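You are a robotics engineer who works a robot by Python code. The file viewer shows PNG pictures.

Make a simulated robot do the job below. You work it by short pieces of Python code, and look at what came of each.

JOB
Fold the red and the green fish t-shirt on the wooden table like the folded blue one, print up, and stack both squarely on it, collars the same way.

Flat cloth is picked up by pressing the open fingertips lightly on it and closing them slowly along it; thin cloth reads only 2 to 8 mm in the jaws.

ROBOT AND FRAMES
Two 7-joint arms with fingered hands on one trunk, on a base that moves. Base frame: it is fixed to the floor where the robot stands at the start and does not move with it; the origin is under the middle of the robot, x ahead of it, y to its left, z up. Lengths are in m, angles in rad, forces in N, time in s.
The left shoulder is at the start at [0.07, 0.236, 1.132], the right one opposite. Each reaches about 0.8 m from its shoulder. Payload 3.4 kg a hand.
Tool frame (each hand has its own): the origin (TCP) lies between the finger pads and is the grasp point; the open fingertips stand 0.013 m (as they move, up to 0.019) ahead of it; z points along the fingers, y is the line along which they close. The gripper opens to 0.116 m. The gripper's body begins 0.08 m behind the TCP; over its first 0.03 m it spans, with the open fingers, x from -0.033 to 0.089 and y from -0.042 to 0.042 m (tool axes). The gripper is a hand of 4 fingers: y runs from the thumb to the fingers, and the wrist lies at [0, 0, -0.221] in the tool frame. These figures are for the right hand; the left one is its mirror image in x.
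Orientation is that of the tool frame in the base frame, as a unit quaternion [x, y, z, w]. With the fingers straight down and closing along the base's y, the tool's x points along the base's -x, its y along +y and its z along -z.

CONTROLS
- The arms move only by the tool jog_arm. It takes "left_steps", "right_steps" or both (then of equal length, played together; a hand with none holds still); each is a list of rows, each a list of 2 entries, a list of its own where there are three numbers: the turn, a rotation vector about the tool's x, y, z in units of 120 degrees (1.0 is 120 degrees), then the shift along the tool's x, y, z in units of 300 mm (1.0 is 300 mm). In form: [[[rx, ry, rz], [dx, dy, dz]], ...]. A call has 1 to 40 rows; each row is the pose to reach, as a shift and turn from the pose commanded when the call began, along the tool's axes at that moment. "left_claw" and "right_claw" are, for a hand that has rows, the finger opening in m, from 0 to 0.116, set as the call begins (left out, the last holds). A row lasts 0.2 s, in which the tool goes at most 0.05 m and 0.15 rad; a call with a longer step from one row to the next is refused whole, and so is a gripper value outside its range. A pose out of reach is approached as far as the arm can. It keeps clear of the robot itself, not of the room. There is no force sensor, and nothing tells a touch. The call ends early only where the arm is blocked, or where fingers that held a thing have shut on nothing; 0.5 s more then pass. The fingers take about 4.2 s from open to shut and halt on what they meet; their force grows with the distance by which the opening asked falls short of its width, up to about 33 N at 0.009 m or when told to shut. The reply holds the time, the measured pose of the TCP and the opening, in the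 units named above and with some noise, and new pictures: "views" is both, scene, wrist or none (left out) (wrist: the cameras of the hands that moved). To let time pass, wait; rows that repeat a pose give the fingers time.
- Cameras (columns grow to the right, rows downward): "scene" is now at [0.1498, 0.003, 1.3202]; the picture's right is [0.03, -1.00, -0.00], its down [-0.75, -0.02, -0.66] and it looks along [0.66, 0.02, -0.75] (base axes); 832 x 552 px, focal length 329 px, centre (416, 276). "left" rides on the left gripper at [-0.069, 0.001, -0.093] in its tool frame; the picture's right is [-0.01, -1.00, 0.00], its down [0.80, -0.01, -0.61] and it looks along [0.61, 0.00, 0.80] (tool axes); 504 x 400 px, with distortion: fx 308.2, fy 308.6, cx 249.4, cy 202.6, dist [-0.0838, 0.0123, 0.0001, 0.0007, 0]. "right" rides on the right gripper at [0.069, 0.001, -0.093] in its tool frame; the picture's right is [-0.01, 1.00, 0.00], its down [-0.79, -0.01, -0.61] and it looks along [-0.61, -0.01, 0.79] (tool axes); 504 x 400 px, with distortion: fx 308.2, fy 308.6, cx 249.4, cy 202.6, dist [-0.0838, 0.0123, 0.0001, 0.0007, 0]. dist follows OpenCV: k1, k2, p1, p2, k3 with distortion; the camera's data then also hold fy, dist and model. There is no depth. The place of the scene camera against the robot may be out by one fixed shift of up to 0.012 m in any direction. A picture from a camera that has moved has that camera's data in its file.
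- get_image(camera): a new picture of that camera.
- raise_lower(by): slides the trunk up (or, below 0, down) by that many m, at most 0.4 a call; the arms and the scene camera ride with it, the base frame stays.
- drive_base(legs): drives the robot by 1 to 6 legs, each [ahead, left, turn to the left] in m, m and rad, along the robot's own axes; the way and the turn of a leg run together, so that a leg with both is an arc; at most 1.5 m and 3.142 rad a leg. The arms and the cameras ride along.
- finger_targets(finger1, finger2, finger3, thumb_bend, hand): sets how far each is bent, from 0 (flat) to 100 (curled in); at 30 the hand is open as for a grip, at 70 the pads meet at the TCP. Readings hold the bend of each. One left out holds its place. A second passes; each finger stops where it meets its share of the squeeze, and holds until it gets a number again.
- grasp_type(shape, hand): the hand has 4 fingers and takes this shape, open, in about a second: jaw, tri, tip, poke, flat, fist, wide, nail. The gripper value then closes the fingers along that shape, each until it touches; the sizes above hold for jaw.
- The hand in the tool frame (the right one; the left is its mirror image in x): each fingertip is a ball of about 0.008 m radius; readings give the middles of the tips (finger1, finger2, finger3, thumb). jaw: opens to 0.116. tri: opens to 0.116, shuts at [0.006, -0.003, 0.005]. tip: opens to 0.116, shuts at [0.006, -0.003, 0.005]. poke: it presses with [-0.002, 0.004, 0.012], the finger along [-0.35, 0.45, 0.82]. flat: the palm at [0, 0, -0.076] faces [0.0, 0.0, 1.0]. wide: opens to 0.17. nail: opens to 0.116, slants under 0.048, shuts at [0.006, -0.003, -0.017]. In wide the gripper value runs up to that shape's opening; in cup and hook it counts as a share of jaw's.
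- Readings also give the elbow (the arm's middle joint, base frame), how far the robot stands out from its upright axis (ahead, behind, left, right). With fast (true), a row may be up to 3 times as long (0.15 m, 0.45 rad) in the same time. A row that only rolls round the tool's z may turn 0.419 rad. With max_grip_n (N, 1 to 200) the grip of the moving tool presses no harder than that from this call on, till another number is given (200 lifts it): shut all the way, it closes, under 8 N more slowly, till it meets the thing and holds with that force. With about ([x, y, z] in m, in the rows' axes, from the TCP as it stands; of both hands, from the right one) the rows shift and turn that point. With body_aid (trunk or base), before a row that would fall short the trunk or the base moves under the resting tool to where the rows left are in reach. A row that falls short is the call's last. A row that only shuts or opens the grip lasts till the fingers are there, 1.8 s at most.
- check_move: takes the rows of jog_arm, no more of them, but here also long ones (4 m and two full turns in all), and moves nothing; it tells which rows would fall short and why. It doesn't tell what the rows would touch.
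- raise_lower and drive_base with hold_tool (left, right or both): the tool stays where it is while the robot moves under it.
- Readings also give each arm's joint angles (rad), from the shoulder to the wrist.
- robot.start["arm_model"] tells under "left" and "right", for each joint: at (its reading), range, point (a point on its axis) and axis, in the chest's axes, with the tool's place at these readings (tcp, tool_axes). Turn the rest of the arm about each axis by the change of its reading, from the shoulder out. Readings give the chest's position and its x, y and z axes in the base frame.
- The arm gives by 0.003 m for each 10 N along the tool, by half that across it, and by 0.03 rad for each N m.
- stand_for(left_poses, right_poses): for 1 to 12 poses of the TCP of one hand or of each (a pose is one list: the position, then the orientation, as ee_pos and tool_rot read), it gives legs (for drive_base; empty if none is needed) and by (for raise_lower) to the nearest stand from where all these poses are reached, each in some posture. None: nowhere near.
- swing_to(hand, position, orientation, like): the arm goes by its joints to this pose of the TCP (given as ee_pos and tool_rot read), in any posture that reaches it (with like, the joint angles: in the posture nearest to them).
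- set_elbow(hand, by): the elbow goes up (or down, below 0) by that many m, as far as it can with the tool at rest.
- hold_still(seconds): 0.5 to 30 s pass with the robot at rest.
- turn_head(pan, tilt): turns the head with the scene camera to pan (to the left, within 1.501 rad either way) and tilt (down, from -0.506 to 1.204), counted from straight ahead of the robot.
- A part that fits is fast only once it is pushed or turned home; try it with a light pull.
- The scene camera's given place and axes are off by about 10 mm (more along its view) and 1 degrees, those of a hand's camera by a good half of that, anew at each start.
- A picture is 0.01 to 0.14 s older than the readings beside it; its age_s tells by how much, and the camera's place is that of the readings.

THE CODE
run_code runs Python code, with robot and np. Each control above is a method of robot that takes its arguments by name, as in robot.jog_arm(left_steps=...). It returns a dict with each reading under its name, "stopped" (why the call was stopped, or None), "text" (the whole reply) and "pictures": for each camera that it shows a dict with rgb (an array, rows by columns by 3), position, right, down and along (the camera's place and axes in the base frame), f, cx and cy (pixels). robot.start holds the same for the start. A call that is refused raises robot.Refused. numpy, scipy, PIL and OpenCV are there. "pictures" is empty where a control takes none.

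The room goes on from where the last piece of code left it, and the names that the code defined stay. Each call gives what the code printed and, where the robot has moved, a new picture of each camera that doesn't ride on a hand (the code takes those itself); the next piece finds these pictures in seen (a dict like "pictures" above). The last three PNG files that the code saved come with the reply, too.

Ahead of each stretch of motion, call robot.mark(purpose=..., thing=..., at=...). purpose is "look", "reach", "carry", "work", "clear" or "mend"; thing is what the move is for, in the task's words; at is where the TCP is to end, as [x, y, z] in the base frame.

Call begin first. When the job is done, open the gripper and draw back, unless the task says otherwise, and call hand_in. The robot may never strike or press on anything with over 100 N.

Request:
begin()

```text
The code runs in /workdir/runs/start0.
t: 0.0
left_ee_pos: [0.5454, 0.16, 1.0231]
left_tool_rot: [-0.002, 1.0, 0.0, 0.0]
left_grip_width: 0.116
left_shape: jaw
left_bend: [30.0, 30.0, 30.0, 30.0]
left_fingertips: [[-0.0189, 0.066, 0.0047], [0.0196, 0.0661, 0.0051], [0.0192, -0.0665, 0.0046], [-0.0199, -0.066, 0.0052]]
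left_joint angles: [1.843, 0.541, -1.623, 1.319, -1.37, 1.712, -0.782]
left_elbow: [0.31, 0.353, 1.197]
right_ee_pos: [0.3241, -0.1281, 1.0467]
right_tool_rot: [0.0, 1.0, 0.0, -0.001]
right_grip_width: 0.116
right_shape: jaw
right_bend: [30.0, 30.0, 30.0, 30.0]
right_fingertips: [[0.0195, 0.0661, 0.0045], [-0.0193, 0.0656, 0.005], [-0.0183, -0.0657, 0.005], [0.0189, -0.0665, 0.0055]]
right_joint angles: [2.002, 0.841, -1.501, 2.234, 2.04, -1.695, -0.138]
right_elbow: [0.254, -0.421, 1.219]
trunk travel left (down, up): [-0.638, 0.302]
robot x, y, heading: [0.0022, 0.0012, 0.003]
stands out: [0.64, 0.26, 0.42, 0.48]
chest position: [0.0033, -0.0001, 1.1316]
chest axes: [[1.0, 0.0, -0.0029], [0.0, 1.0, 0.0001], [0.0029, -0.0001, 1.0]]
head pan, tilt: [0.033, 0.852]
at 0 s; pictures: scene
```

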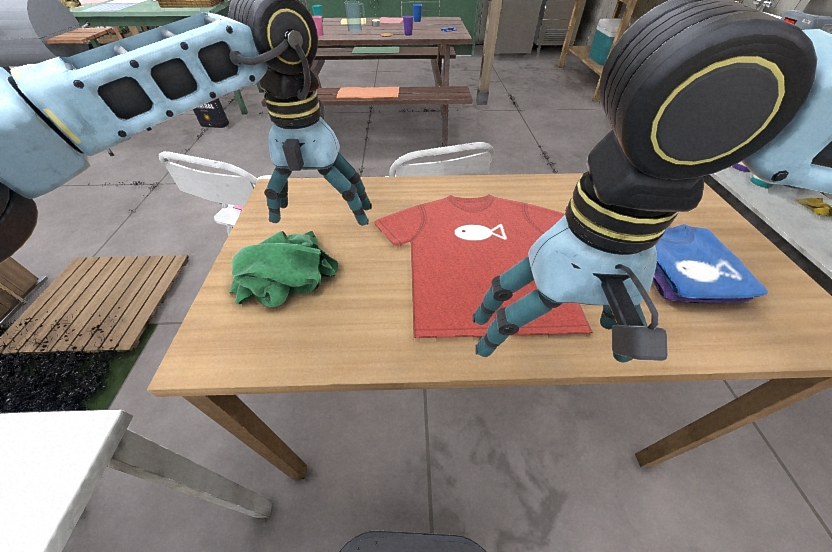

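```python
import numpy as np, cv2
from PIL import Image
print(robot.start.keys())
for k,v in robot.start.items():
    if k not in ('pictures','text'): print(k, v)
p=robot.start['pictures']
for k,v in p.items():
    print(k, {a:b for a,b in v.items() if a!='rgb'})
im=p['scene']['rgb']
Image.fromarray(im).resize((1664,1104),Image.LANCZOS).save('s0.png')
for c in ('left','right'):
    r=robot.get_image(camera=c)
    print(r['text'])
    pic=r['pictures'][c]
    print({a:b for a,b in pic.items() if a!='rgb'})
    Image.fromarray(pic['rgb']).resize((1008,800),Image.LANCZOS).save(c+'0.png')
```

```text
dict_keys(['stopped', 'text', 't', 'left_ee_pos', 'left_tool_rot', 'left_grip_width', 'left_shape', 'left_bend', 'left_fingertips', 'left_joint angles', 'left_elbow', 'right_ee_pos', 'right_tool_rot', 'right_grip_width', 'right_shape', 'right_bend', 'right_fingertips', 'right_joint angles', 'right_elbow', 'trunk travel left (down, up)', 'robot x, y, heading', 'stands out', 'chest position', 'chest axes', 'head pan, tilt', 'pictures', 'arm_model'])
stopped None
t 0.0
left_ee_pos [0.5454, 0.16, 1.0231]
left_tool_rot [-0.002, 1.0, 0.0, 0.0]
left_grip_width 0.116
left_shape jaw
left_bend [30.0, 30.0, 30.0, 30.0]
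left_fingertips [[-0.0189, 0.066, 0.0047], [0.0196, 0.0661, 0.0051], [0.0192, -0.0665, 0.0046], [-0.0199, -0.066, 0.0052]]
left_joint angles [1.843, 0.541, -1.623, 1.319, -1.37, 1.712, -0.782]
left_elbow [0.31, 0.353, 1.197]
right_ee_pos [0.3241, -0.1281, 1.0467]
right_tool_rot [0.0, 1.0, 0.0, -0.001]
right_grip_width 0.116
right_shape jaw
right_bend [30.0, 30.0, 30.0, 30.0]
right_fingertips [[0.0195, 0.0661, 0.0045], [-0.0193, 0.0656, 0.005], [-0.0183, -0.0657, 0.005], [0.0189, -0.0665, 0.0055]]
right_joint angles [2.002, 0.841, -1.501, 2.234, 2.04, -1.695, -0.138]
right_elbow [0.254, -0.421, 1.219]
trunk travel left (down, up) [-0.638, 0.302]
robot x, y, heading [0.0022, 0.0012, 0.003]
stands out [0.64, 0.26, 0.42, 0.48]
chest position [0.0033, -0.0001, 1.1316]
chest axes [[1.0, 0.0, -0.0029], [0.0, 1.0, 0.0001], [0.0029, -0.0001, 1.0]]
head pan, tilt [0.033, 0.852]
arm_model {'left': {'at': [1.8422, 0.54158, -1.62228, 1.32034, -1.36921, 1.71199, -0.78103], 'range': [[-1.15192, 2.96706], [-0.40143, 2.56563], [-2.56563, 2.56563], [0.03491, 2.51327], [-2.86234, 2.86234], [-2.00713, 2.00713], [-3.00197, 3.00197]], 'point': [[0.0667, 0.1693, 0.0003], [0.0667, 0.2362, 0.0003], [0.1344, 0.2785, 0.0193], [0.3069, 0.3527, 0.0663], [0.394, 0.305, 0.0862], [0.5381, 0.1602, 0.116], [0.5384, 0.1603, 0.061]], 'axis': [[0.0, -1.0, 0.0001], [-0.2709, 0.0001, 0.9626], [-0.8248, -0.5155, -0.2321], [0.245, 0.044, -0.9685], [-0.6981, 0.7013, -0.1447], [0.7082, 0.706, 0.0046], [-0.0061, -0.0004, 1.0]], 'slides': [False, False, False, False, False, False, False], 'tcp': [0.5395, 0.1603, -0.1054], 'tool_axes': [[-1.0, -0.0027, -0.0061], [-0.0027, 1.0, 0.0003], [0.0061, 0.0004, -1.0]]}, 'right': {'at': [2.00172, 0.84177, -1.50029, 2.23367, 2.03994, -1.69541, -0.13858], 'range': [[-1.15192, 2.96706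], [-0.40143, 2.56563], [-2.56563, 2.56563], [0.03491, 2.51327], [-2.86234, 2.86234], [-2.00713, 2.00713], [-3.00197, 3.00197]], 'point': [[0.0667, -0.1691, 0.0003], [0.0667, -0.236, 0.0003], [0.1163, -0.2972, 0.0233], [0.2506, -0.4209, 0.0877], [0.2889, -0.3306, 0.1128], [0.3171, -0.1277, 0.1385], [0.3174, -0.1278, 0.0835]], 'axis': [[0.0, -1.0, 0.0001], [0.4204, -0.0001, -0.9073], [0.6045, -0.7458, 0.2801], [-0.467, -0.0468, 0.883], [0.1368, 0.9828, 0.1244], [0.9904, -0.1384, 0.0045], [0.0044, -0.0005, -1.0]], 'slides': [False, False, False, False, False, False, False], 'tcp': [0.3181, -0.1279, -0.083], 'tool_axes': [[-1.0, 0.0003, -0.0044], [0.0003, 1.0, -0.0005], [0.0044, -0.0005, -1.0]]}}
scene {'position': array([0.1498, 0.003 , 1.3202]), 'right': array([ 3.290e-02, -9.995e-01, -2.000e-04]), 'down': array([-0.7537, -0.0247, -0.6568]), 'along': array([ 0.6564,  0.0218, -0.7541]), 'f': 329.0, 'cx': 416.0, 'cy': 276.0, 'age_s': 0.022}
right {'position': array([ 0.2556, -0.1281,  1.1397]), 'right': array([ 1.13e-02,  1.00e+00, -7.00e-04]), 'down': array([ 0.7956, -0.0085,  0.6058]), 'along': array([ 0.6058, -0.0074, -0.7956]), 'f': 308.2, 'cx': 249.4, 'cy': 202.6, 'fy': 308.6, 'dist': array([-0.0838,  0.0123,  0.0001,  0.0007,  0.    ]), 'model': 'radial', 'age_s': 0.022}
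left {'position': array([0.6149, 0.1621, 1.1166]), 'right': array([ 1.000e-02, -9.999e-01, -4.000e-04]), 'down': array([-0.7951, -0.0082,  0.6064]), 'along': array([-0.6063, -0.0058, -0.7952]), 'f': 308.2, 'cx': 249.4, 'cy': 202.6, 'fy': 308.6, 'dist': array([-0.0838,  0.0123,  0.0001,  0.0007,  0.    ]), 'model': 'radial', 'age_s': 0.046}
taken
{'position': array([0.6149, 0.1621, 1.1166]), 'right': array([ 1.000e-02, -9.999e-01, -4.000e-04]), 'down': array([-0.7951, -0.0082,  0.6064]), 'along': array([-0.6063, -0.0058, -0.7952]), 'f': 308.2, 'cx': 249.4, 'cy': 202.6, 'fy': 308.6, 'dist': array([-0.0838,  0.0123,  0.0001,  0.0007,  0.    ]), 'model': 'radial', 'age_s': 0.046}
taken
{'position': array([ 0.2556, -0.1281,  1.1397]), 'right': array([ 1.13e-02,  1.00e+00, -7.00e-04]), 'down': array([ 0.7956, -0.0085,  0.6058]), 'along': array([ 0.6058, -0.0074, -0.7956]), 'f': 308.2, 'cx': 249.4, 'cy': 202.6, 'fy': 308.6, 'dist': array([-0.0838,  0.0123,  0.0001,  0.0007,  0.    ]), 'model': 'radial', 'age_s': 0.022}
at 0 s; pictures: s0.png, left0.png, right0.png
```

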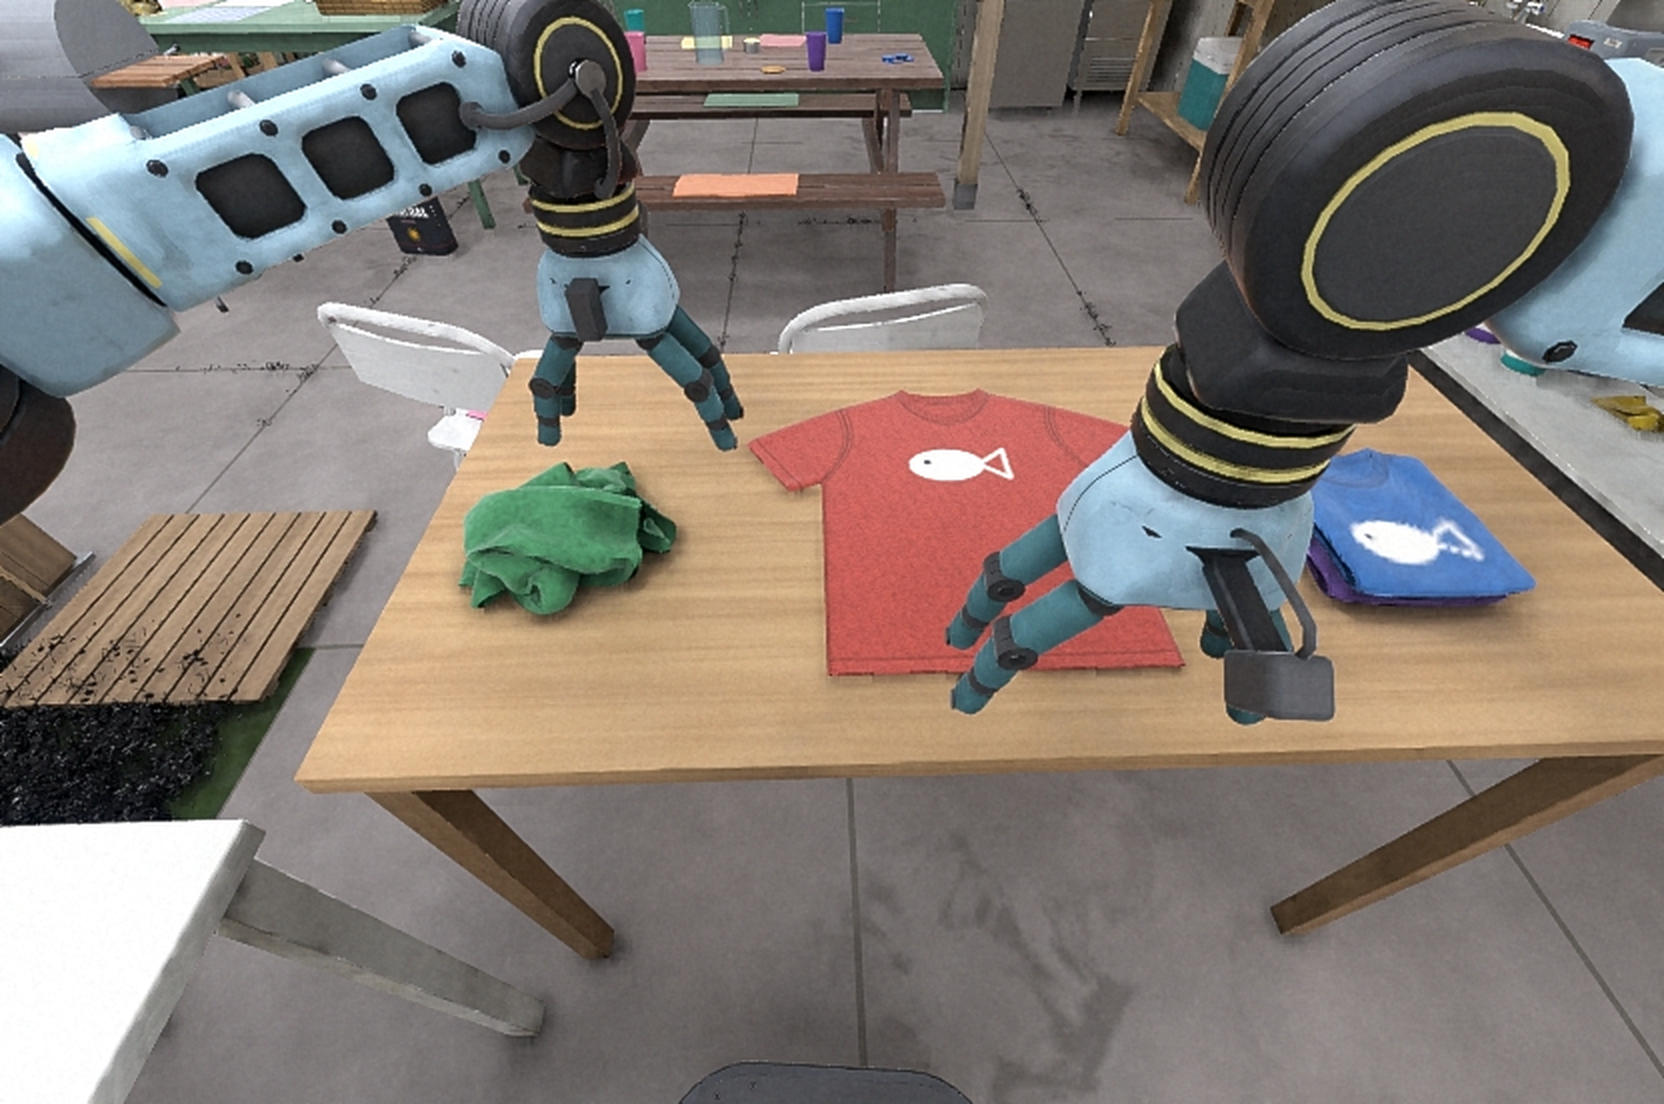

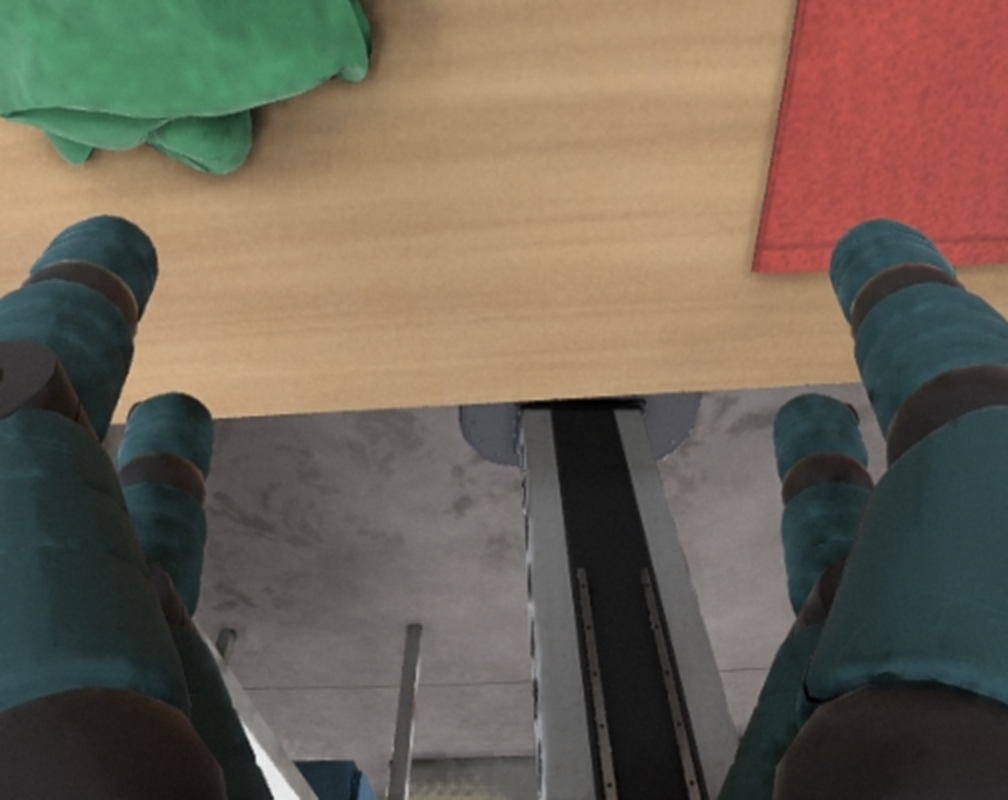

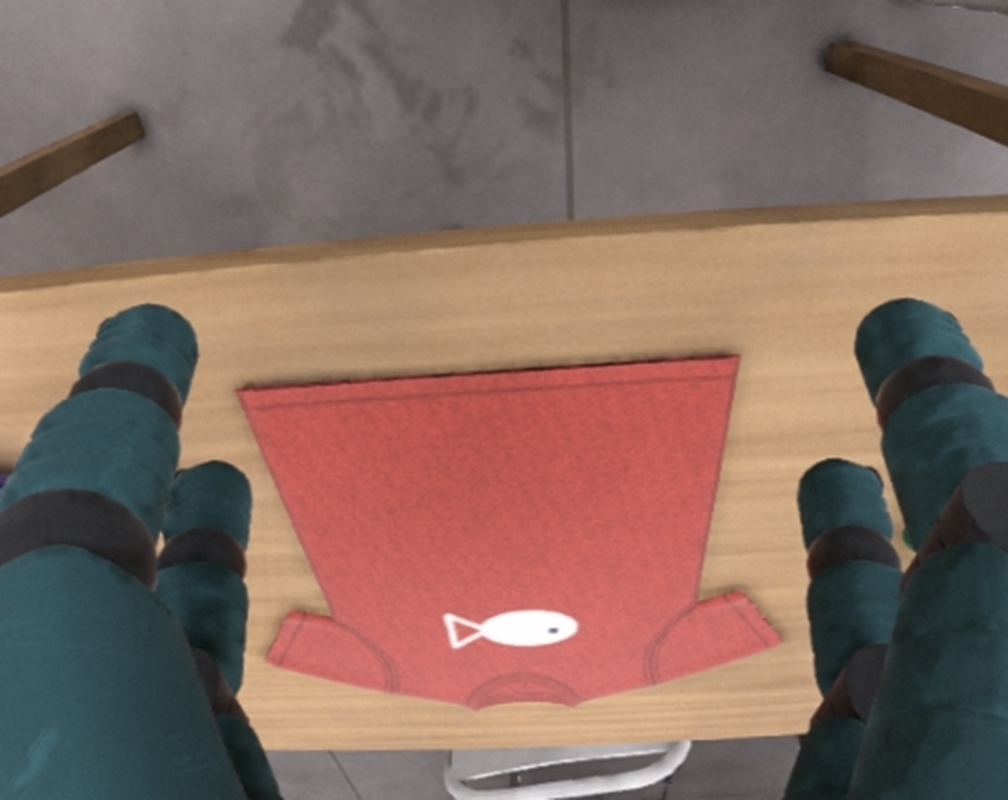

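```python
from scipy.spatial.transform import Rotation as Rot, Slerp
def ray(pic,u,v):
    fx=pic['f']; fy=pic.get('fy',fx)
    if 'dist' in pic:
        K=np.array([[fx,0,pic['cx']],[0,fy,pic['cy']],[0,0,1]])
        xy=cv2.undistortPoints(np.array([[[u,v]]],float),K,np.array(pic['dist'])).ravel()
    else:
        xy=np.array([(u-pic['cx'])/fx,(v-pic['cy'])/fy])
    d=xy[0]*np.array(pic['right'])+xy[1]*np.array(pic['down'])+np.array(pic['along'])
    return np.array(pic['position']),d/np.linalg.norm(d)
def onz(pic,u,v,z):
    o,d=ray(pic,u,v); return o+d*(z-o[2])/d[2]
def tri(obs):
    A=np.zeros((3,3));b=np.zeros(3);rs=[]
    for pic,u,v in obs:
        o,d=ray(pic,u,v);M=np.eye(3)-np.outer(d,d);A+=M;b+=M@o;rs.append((o,d))
    p=np.linalg.solve(A,b)
    return p,[round(float(np.linalg.norm(np.cross(p-o,d))),4) for o,d in rs]
def proj(pic,P):
    P=np.asarray(P,float)
    d=P-np.array(pic['position'])
    x=d@np.array(pic['right']);y=d@np.array(pic['down']);z=d@np.array(pic['along'])
    z=np.where(z<1e-3,1e-3,z)
    x=x/z;y=y/z
    if 'dist' in pic:
        k1,k2,p1,p2,k3=pic['dist'];r2=x*x+y*y
        s=1+k1*r2+k2*r2*r2
        xd=x*s+2*p1*x*y+p2*(r2+2*x*x);yd=y*s+p1*(r2+2*y*y)+2*p2*x*y
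        x,y=xd,yd
    return np.stack([pic['f']*x+pic['cx'],pic.get('fy',pic['f'])*y+pic['cy']],-1)
def topview(pic,z,xr=(0.3,1.1),yr=(-0.9,0.6),res=0.001,grid=True):
    xs=np.arange(xr[1],xr[0],-res);ys=np.arange(yr[1],yr[0],-res)
    X,Y=np.meshgrid(xs,ys,indexing='ij')
    uv=proj(pic,np.stack([X,Y,np.full_like(X,z)],-1)).astype(np.float32)
    im=cv2.remap(pic['rgb'],uv[...,0],uv[...,1],cv2.INTER_CUBIC)
    im=np.ascontiguousarray(im)
    if grid:
        ov=im.copy()
        for x in np.arange(np.ceil(xr[0]*20)/20,xr[1]+1e-6,0.05):
            r=int(round((xr[1]-x)/res));cv2.line(ov,(0,r),(im.shape[1],r),(255,255,255) if abs(x*10-round(x*10))<1e-3 else (0,0,0),1)
        for y in np.arange(np.ceil(yr[0]*20)/20,yr[1]+1e-6,0.05):
            c=int(round((yr[1]-y)/res));cv2.line(ov,(c,0),(c,im.shape[0]),(255,255,255) if abs(y*10-round(y*10))<1e-3 else (0,0,0),1)
        im=cv2.addWeighted(ov,0.3,im,0.7,0)
        for x in np.arange(np.ceil(xr[0]*10)/10,xr[1]+1e-6,0.1):
            r=int(round((xr[1]-x)/res));cv2.putText(im,'%.1f'%x,(2,r-2),cv2.FONT_HERSHEY_SIMPLEX,0.5,(255,255,0),1,cv2.LINE_AA)
        for y in np.arange(np.ceil(yr[0]*10)/10,yr[1]+1e-6,0.1):
            c=int(round((yr[1]-y)/res));cv2.putText(im,'%.1f'%y,(c+2,14),cv2.FONT_HERSHEY_SIMPLEX,0.5,(255,255,0),1,cv2.LINE_AA)
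    return im
def save(im,name,s=1):
    I=Image.fromarray(im)
    if s!=1: I=I.resize((int(I.width*s),int(I.height*s)),Image.LANCZOS)
    I.save(name)
def grab(c): return robot.get_image(camera=c)['pictures'][c]
S0=grab('scene');L0=grab('left');R0=grab('right')
np.set_printoptions(precision=4,suppress=True)
print('hemL',tri([(S0,414.5,337),(L0,376,135.5),(R0,369.5,177)]), tri([(L0,376,135.5),(R0,369.5,177)]))
print('hemR',tri([(S0,592,333),(R0,117.5,195)]))
print('eye',tri([(S0,463,232.5),(R0,276.5,315)]))
print('slvL',tri([(S0,374.5,222),(R0,391,320)]))
print('slvL2',tri([(S0,394,245),(R0,370,295.5)]))
print('neckL',tri([(S0,451,195),(R0,289,353)]))
print('neckR',tri([(S0,489.5,194.5),(R0,236,354.5)]))
save(topview(S0,0.75),'t0.png')
save(topview(R0,0.75),'t1.png')
save(S0['rgb'][200:330,630:790],'b.png',8)
```

```text
hemL (array([0.4663, 0.0198, 0.8001]), [0.0092, 0.0037, 0.0084]) (array([0.4712, 0.023 , 0.8061]), [0.0023, 0.0023])
hemR (array([ 0.3906, -0.2283,  0.9437]), [0.0066, 0.0066])
eye (array([ 0.6874, -0.0849,  0.8573]), [0.0084, 0.0084])
slvL (array([0.7237, 0.1115, 0.8498]), [0.0066, 0.0066])
slvL2 (array([0.6624, 0.063 , 0.8408]), [0.008, 0.008])
neckL (array([ 0.8024, -0.0601,  0.8668]), [0.0042, 0.0042])
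neckR (array([ 0.8197, -0.1551,  0.8594]), [0.0063, 0.0063])
at 0 s; pictures: t0.png, t1.png, b.png
```

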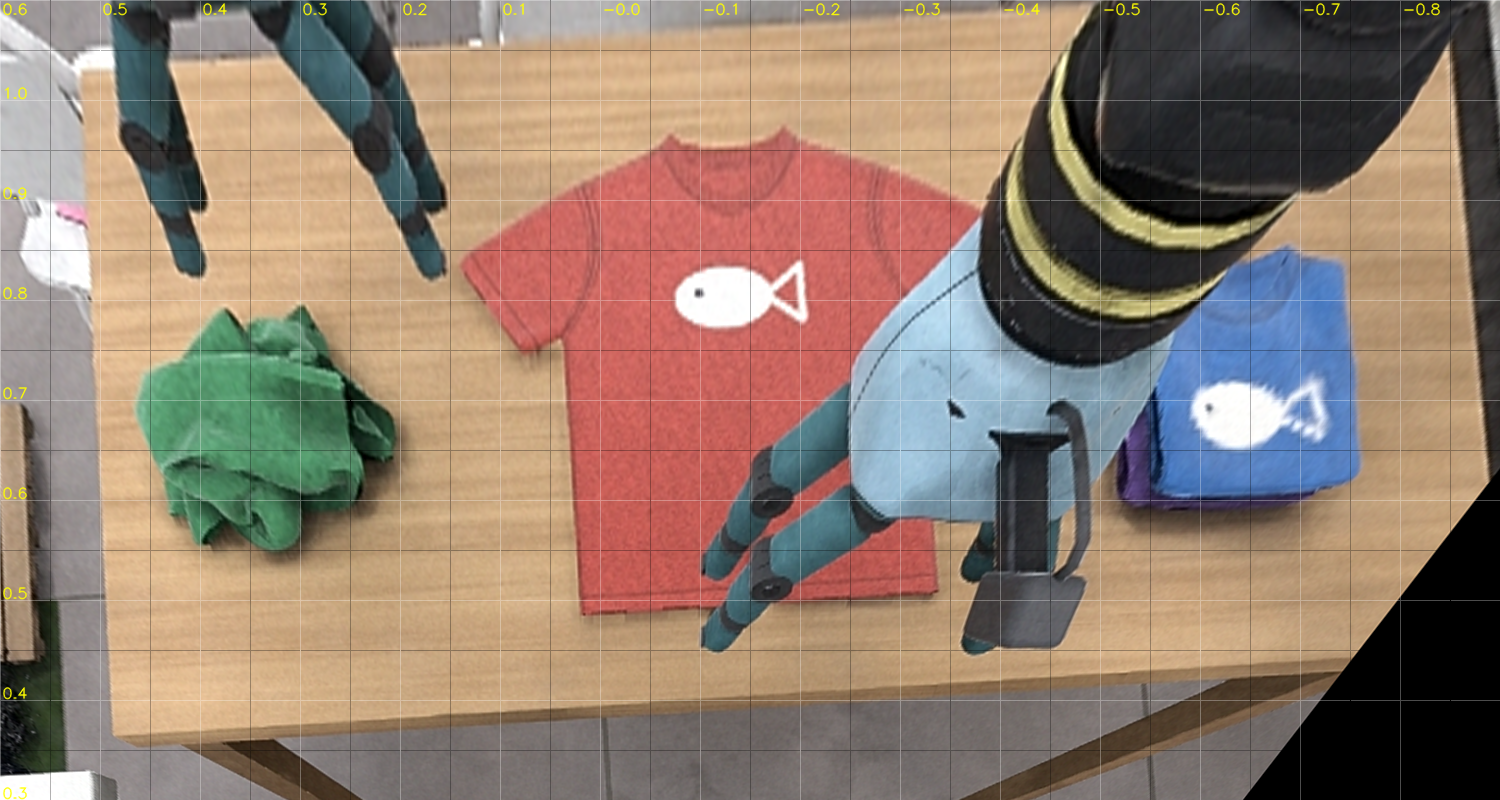

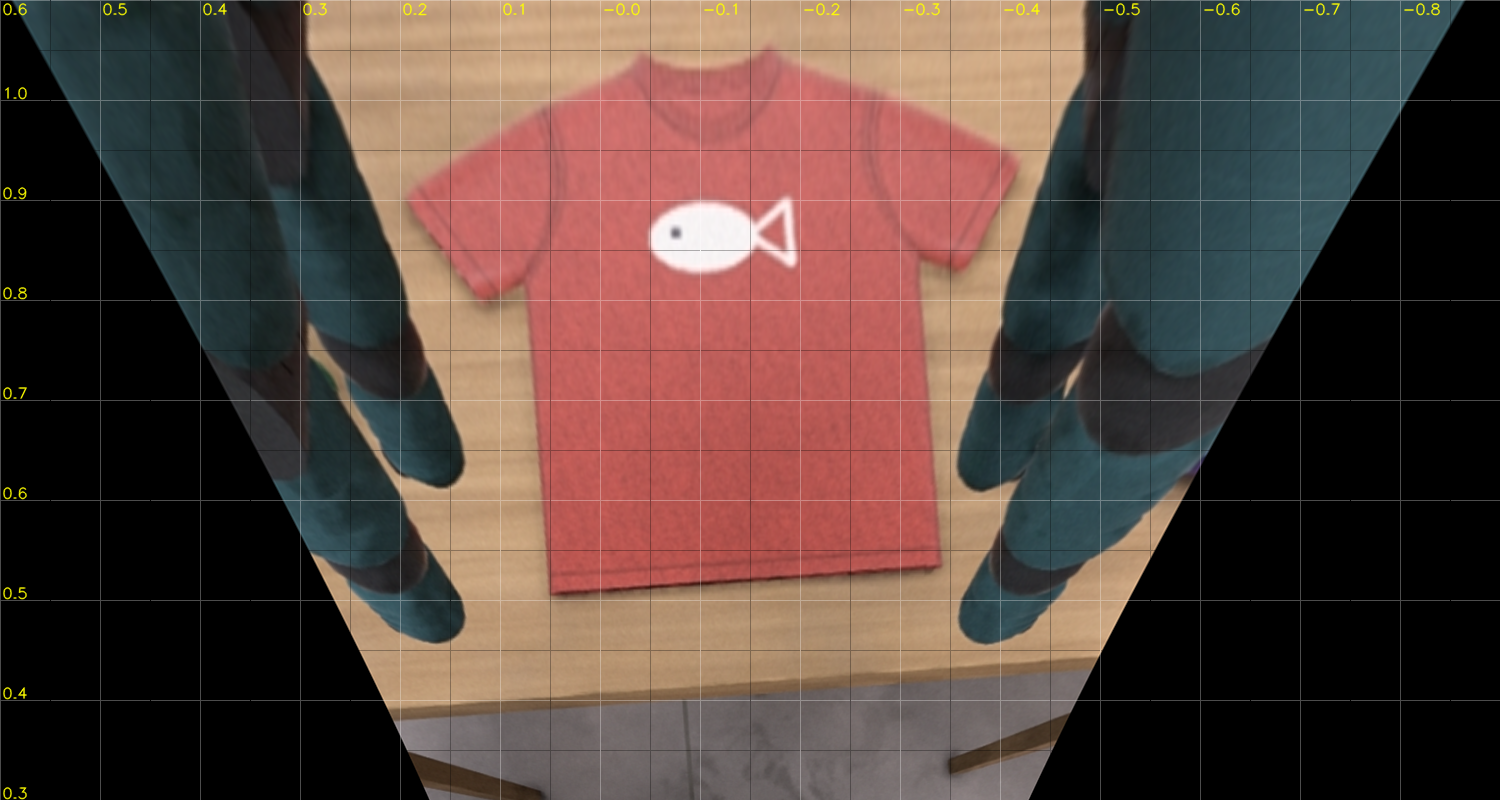

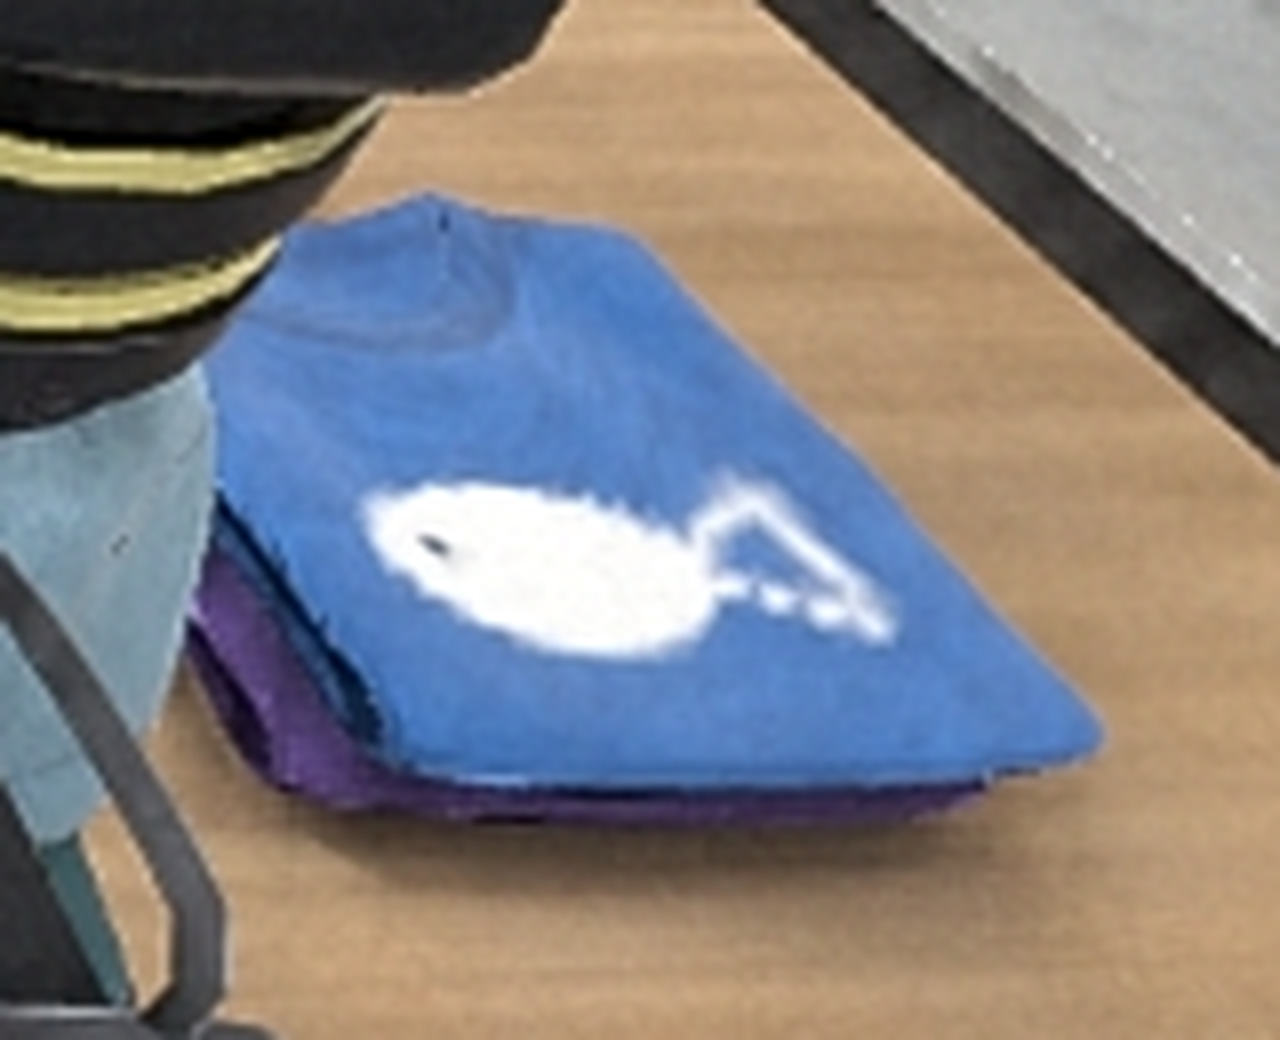

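```python
def avgpic(c,n=6):
    ps=[grab(c) for _ in range(n)]
    p=dict(ps[0]); p['rgb']=np.mean([q['rgb'].astype(float) for q in ps],0).round().astype(np.uint8)
    for k in ('position','right','down','along'): p[k]=np.mean([q[k] for q in ps],0)
    return p
S0=avgpic('scene');L0=avgpic('left');R0=avgpic('right')
st=robot.start
def tips(r,h):
    R=Rot.from_quat(r[h+'_tool_rot']);return np.array(r[h+'_ee_pos'])+R.apply(np.array(r[h+'_fingertips']))
def crop(pic,u0,v0,u1,v1,s,pts=None,rad=None,step=10):
    im=np.array(Image.fromarray(pic['rgb'][v0:v1,u0:u1]).resize(((u1-u0)*s,(v1-v0)*s),Image.BICUBIC))
    if step:
        for u in range((u0//step+1)*step,u1,step):
            c=int((u-u0+0.5)*s);cv2.line(im,(c,0),(c,8),(255,255,0),1)
            if u%(2*step)==0: cv2.putText(im,str(u),(c-12,20),cv2.FONT_HERSHEY_SIMPLEX,0.4,(255,255,0),1,cv2.LINE_AA)
        for v in range((v0//step+1)*step,v1,step):
            c=int((v-v0+0.5)*s);cv2.line(im,(0,c),(8,c),(255,255,0),1)
            if v%(2*step)==0: cv2.putText(im,str(v),(10,c+4),cv2.FONT_HERSHEY_SIMPLEX,0.4,(255,255,0),1,cv2.LINE_AA)
    if pts is not None:
        for P in pts:
            uv=proj(pic,P);d=(np.array(P)-pic['position'])@pic['along']
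            c=(int((uv[0]-u0+0.5)*s),int((uv[1]-v0+0.5)*s))
            cv2.circle(im,c,2,(255,0,255),-1)
            if rad: cv2.circle(im,c,int(rad*pic['f']/d*s),(255,0,255),1,cv2.LINE_AA)
    return im
T=np.vstack([tips(st,'left'),tips(st,'right')])
print(proj(S0,T))
save(crop(S0,250,170,660,380,4,T,0.008),'a.png')
save(crop(R0,0,80,504,400,3,T[4:],0.008),'b.png')
save(crop(L0,0,60,504,400,3,T[:4],0.008),'c.png')
print(S0['position'],R0['position'],L0['position'])
```

```text
[[279.4862 198.0497]
 [271.543  214.0852]
 [362.2216 215.2898]
 [365.4286 199.412 ]
 [490.4616 347.6883]
 [486.4592 313.8829]
 [617.1552 318.2417]
 [632.449  351.8128]]
[0.1498 0.003  1.3202] [ 0.2556 -0.1281  1.1397] [0.6149 0.1621 1.1166]
at 0 s; pictures: a.png, b.png, c.png
```

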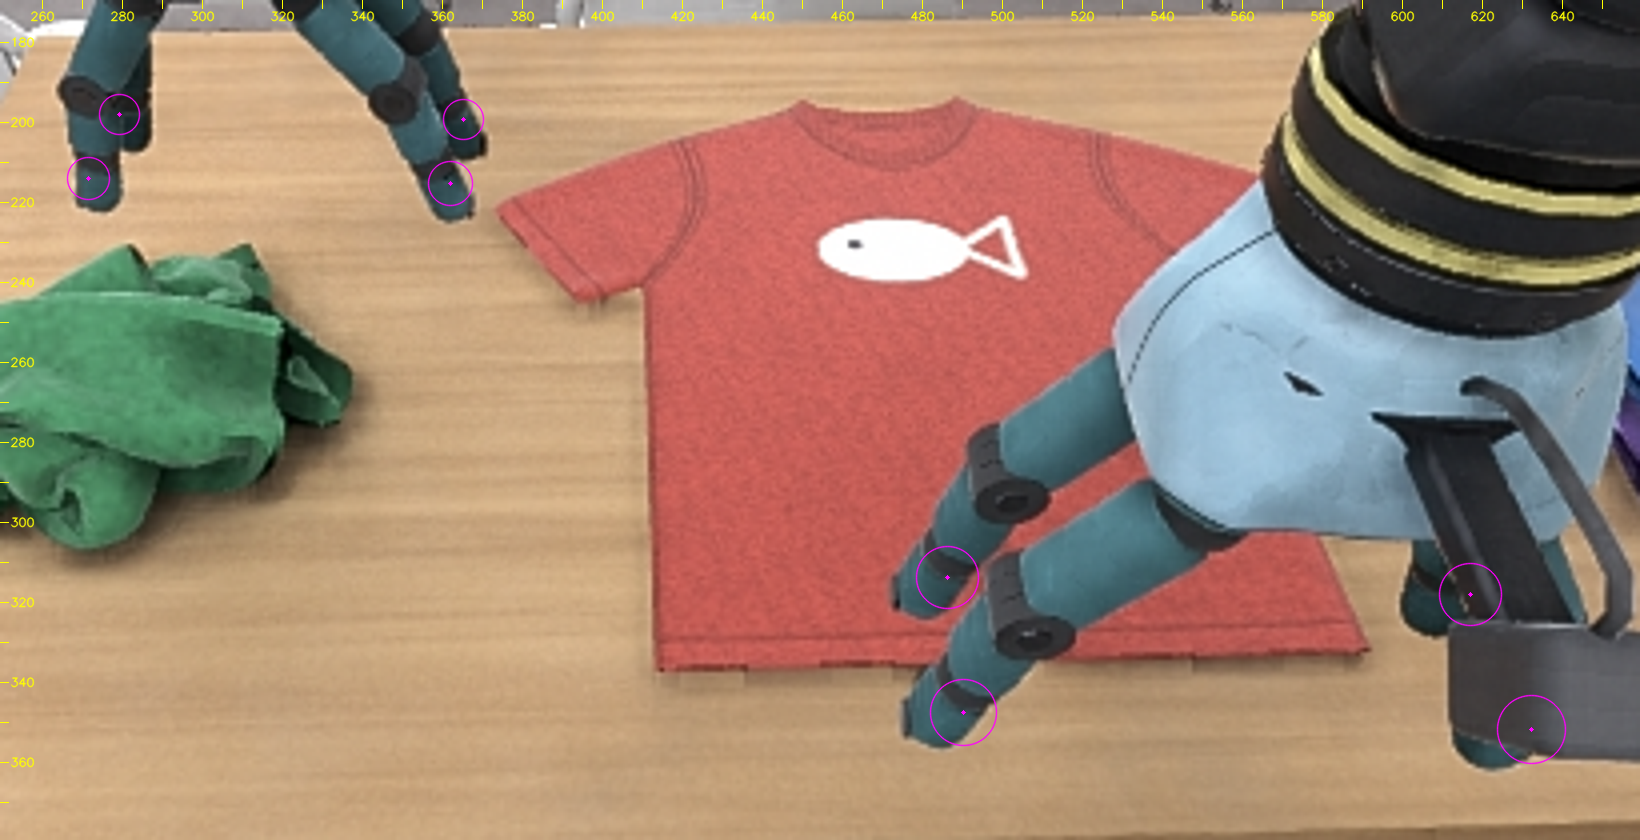

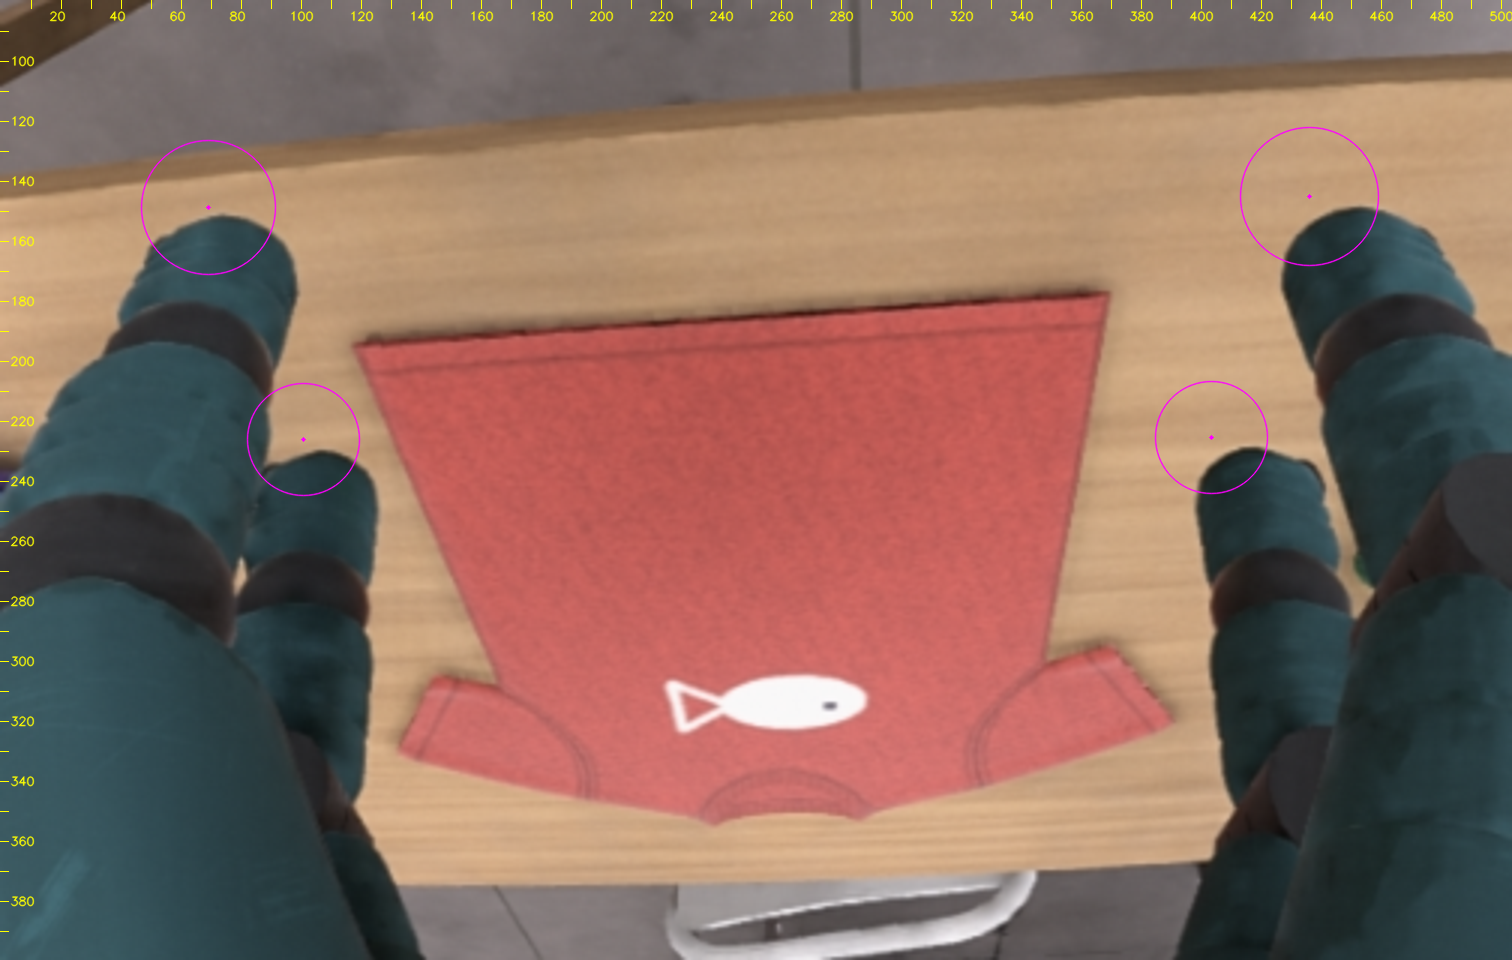

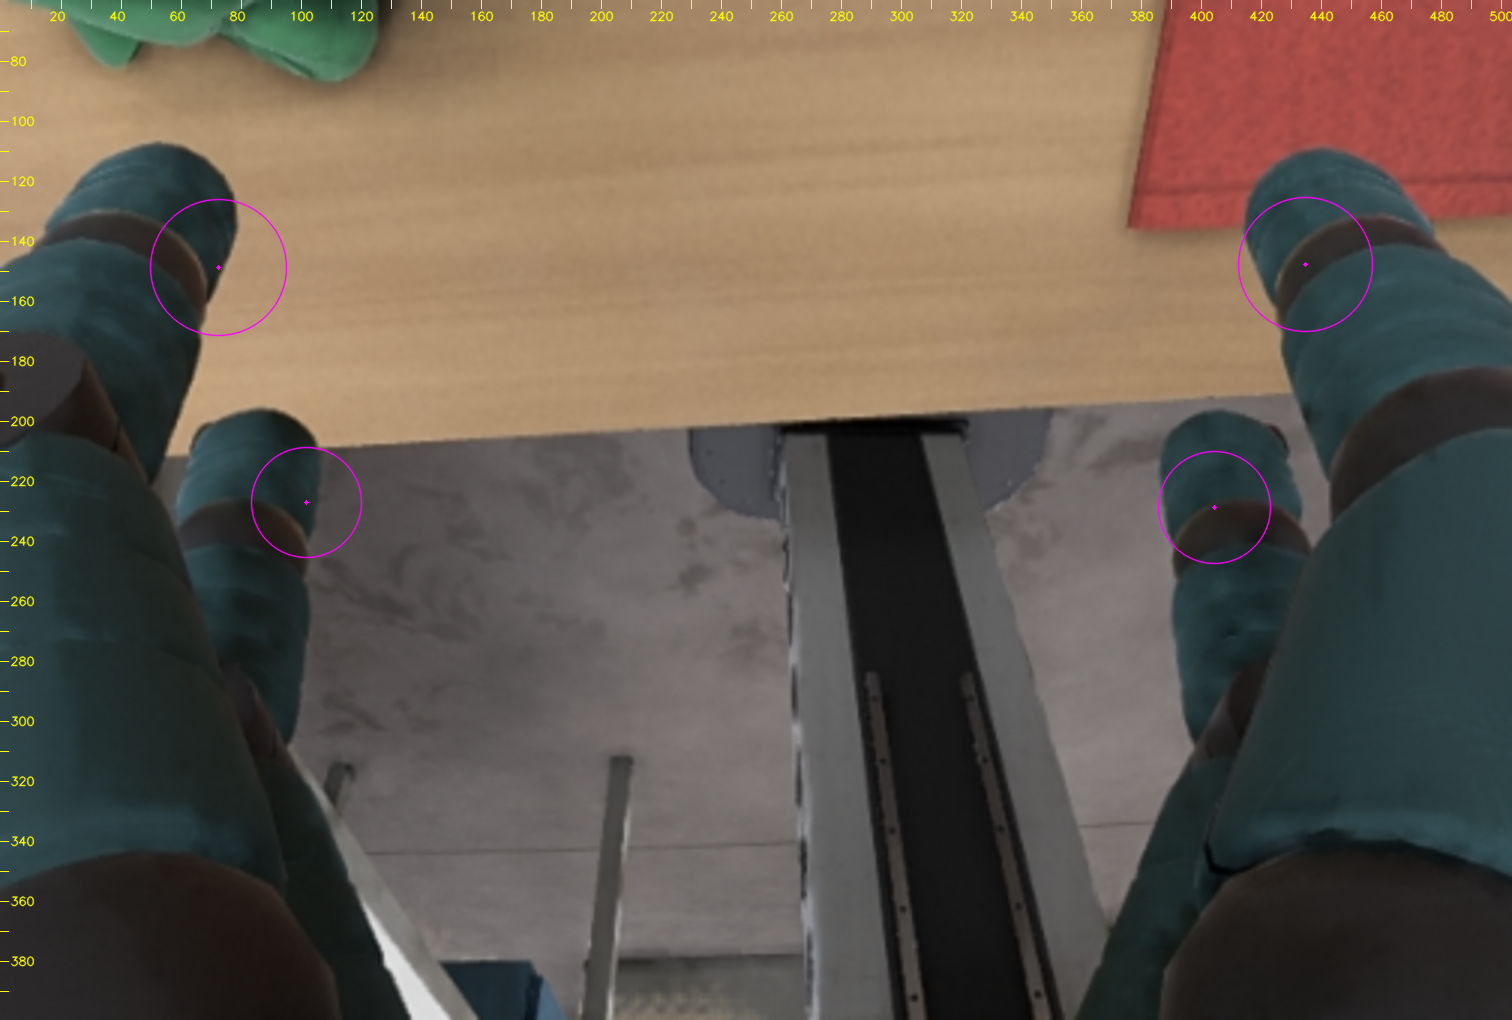

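```python
from scipy.optimize import least_squares
def corr(pic,c):
    # c: shift (cam axes) , rotvec (cam axes)
    A=np.stack([pic['right'],pic['down'],pic['along']],1)
    U,_,Vt=np.linalg.svd(A);A=U@Vt
    B=A@Rot.from_rotvec(c[3:6]).as_matrix()
    q=dict(pic);q['position']=np.array(pic['position'])+A@c[:3];q['right'],q['down'],q['along']=B.T
    return q
nomR=np.array([[0.019,0.066,0.005],[-0.019,0.066,0.005],[-0.019,-0.066,0.005],[0.019,-0.066,0.005]]);nomL=nomR*[-1,1,1]
TL=np.array(st['left_ee_pos'])+Rot.from_quat(st['left_tool_rot']).apply(nomL)
TR=np.array(st['right_ee_pos'])+Rot.from_quat(st['right_tool_rot']).apply(nomR)
known=[('S',TL[0],282.3,202.5,1.5),('S',TL[1],273.8,216.8,1),('S',TL[2],362.5,219,1),('S',TL[3],366.3,204.3,1),
('S',TR[0],484.5,348,1),('S',TR[1],480.8,316.3,1),('S',TR[2],607.8,320.3,1),('S',TR[3],621.5,353,1.5),
('R',TR[3],74.5,173.8,3),('R',TR[2],106.2,247.8,3),('R',TR[0],450.5,171.2,3),('R',TR[1],417.8,247.2,3),
('L',TL[0],53.8,130.5,3),('L',TL[1],86.2,214.5,3),('L',TL[3],438.5,132.2,3),('L',TL[2],405.8,215.2,3)]
feat=[{'S':(413.8,336.8),'R':(369.5,176.8),'L':(375.5,135.5)},{'S':(592,332.3),'R':(117.2,194.5)},{'S':(463.3,230.5),'R':(276.2,314.8)},
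{'S':(500.8,223.5),'R':(226.2,323.8)},{'S':(506.3,238.8),'R':(221.5,306.8)},{'S':(373.3,222),'R':(391.2,319.5)},{'S':(410.3,241),'R':(348.2,300.2)},
{'S':(450,194.5),'R':(286.5,353.2)},{'S':(488.5,194),'R':(237.5,354.8)}]
base={'S':S0,'L':L0,'R':R0}
def res(x):
    C={k:corr(base[k],x[6*i:6*i+6]) for i,k in enumerate('SLR')}
    z=x[18];r=[]
    r+=list(x[0:3]/0.01)+list(x[3:6]/0.015)+list(x[6:9]/0.006)+list(x[9:12]/0.01)+list(x[12:15]/0.006)+list(x[15:18]/0.01)
    for k,P,u,v,s in known: r+=list((proj(C[k],P)-[u,v])/s)
    for i,f in enumerate(feat):
        P=[x[19+2*i],x[20+2*i],z]
        for k,uv in f.items(): r+=list((proj(C[k],P)-uv)/0.6)
    return np.array(r)
x0=np.concatenate([np.zeros(18),[0.8]]+[onz(S0,*f['S'],0.8)[:2] for f in feat])
sol=least_squares(res,x0);x=sol.x
cov=np.linalg.inv(sol.jac.T@sol.jac)
print(x[:18].reshape(3,6));print('z',x[18],np.sqrt(cov[18,18]),'cost',sol.cost);print(x[19:].reshape(-1,2));print(sol.fun.round(1))
CAL={'scene':x[0:6].copy(),'left':x[6:12].copy(),'right':x[12:18].copy()}
ZT=x[18]
def cam(c,n=3): return corr(avgpic(c,n),CAL[c])
S0c,L0c,R0c=[corr(base[k],CAL[c]) for k,c in zip('SLR',('scene','left','right'))]
save(topview(S0c,ZT),'t0.png');save(topview(R0c,ZT),'t1.png');save(topview(L0c,ZT,xr=(0.2,0.8)),'t2.png')
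for u,v in ((263,205),(322,205),(267,390),(369,390)):
    o,d=ray(L0c,u,v);print([ (o+d*(xx-o[0])/d[0]).round(3) for xx in (0.1,0.05,0,-0.05,-0.1)])
```

```text
[[ 0.004   0.0004 -0.0117  0.0091 -0.0036 -0.0072]
 [ 0.0021  0.0046  0.0069 -0.0055  0.0044  0.0024]
 [-0.0023 -0.0084  0.0031  0.0064 -0.0124 -0.0014]]
z 0.799745272270956 0.0025642448690729866 cost 6.834112227456369
[[ 0.4607  0.0155]
 [ 0.4848 -0.3172]
 [ 0.7648 -0.0928]
 [ 0.7958 -0.1888]
 [ 0.7389 -0.194 ]
 [ 0.7873  0.1321]
 [ 0.7212  0.0351]
 [ 0.9146 -0.0644]
 [ 0.9219 -0.1718]]
[ 0.4  0.  -1.2  0.6 -0.2 -0.5  0.3  0.8  1.1 -0.5  0.4  0.2 -0.4 -1.4
  0.5  0.6 -1.2 -0.1  0.  -0.3  0.8  0.4 -0.2  0.3 -0.5 -0.3  0.   0.2
  0.2 -0.3  0.3  0.1  0.2  0.2  0.2 -0.2  0.1  0.5  0.1 -0.4 -0.   0.2
  0.  -0.2  0.3  0.3 -0.1 -0.3 -0.3  0.3 -0.6  0.  -0.3  0.1  0.1  0.1
 -0.3 -0.4 -0.2 -0.3 -0.1  0.  -0.  -0.   0.3 -0.1  0.3 -0.  -0.  -0.
 -0.  -0.  -0.4  0.2 -0.3  0.1 -0.1  0.  -0.1  0.  -0.1  0.1 -0.   0.1
  0.6 -0.   0.5  0. ]
[array([0.1  , 0.115, 0.466]), array([0.05 , 0.111, 0.403]), array([0.   , 0.106, 0.339]), array([-0.05 ,  0.102,  0.275]), array([-0.1  ,  0.098,  0.211])]
[array([ 0.1  , -0.044,  0.465]), array([ 0.05 , -0.064,  0.401]), array([ 0.   , -0.084,  0.337]), array([-0.05 , -0.104,  0.273]), array([-0.1  , -0.124,  0.209])]
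[array([0.1  , 0.127, 0.926]), array([0.05 , 0.123, 0.908]), array([0.  , 0.12, 0.89]), array([-0.05 ,  0.117,  0.871]), array([-0.1  ,  0.114,  0.853])]
[array([ 0.1  , -0.032,  0.93 ]), array([ 0.05 , -0.051,  0.912]), array([-0.   , -0.069,  0.893]), array([-0.05 , -0.088,  0.875]), array([-0.1  , -0.107,  0.857])]
at 0 s; pictures: t0.png, t1.png, t2.png
```

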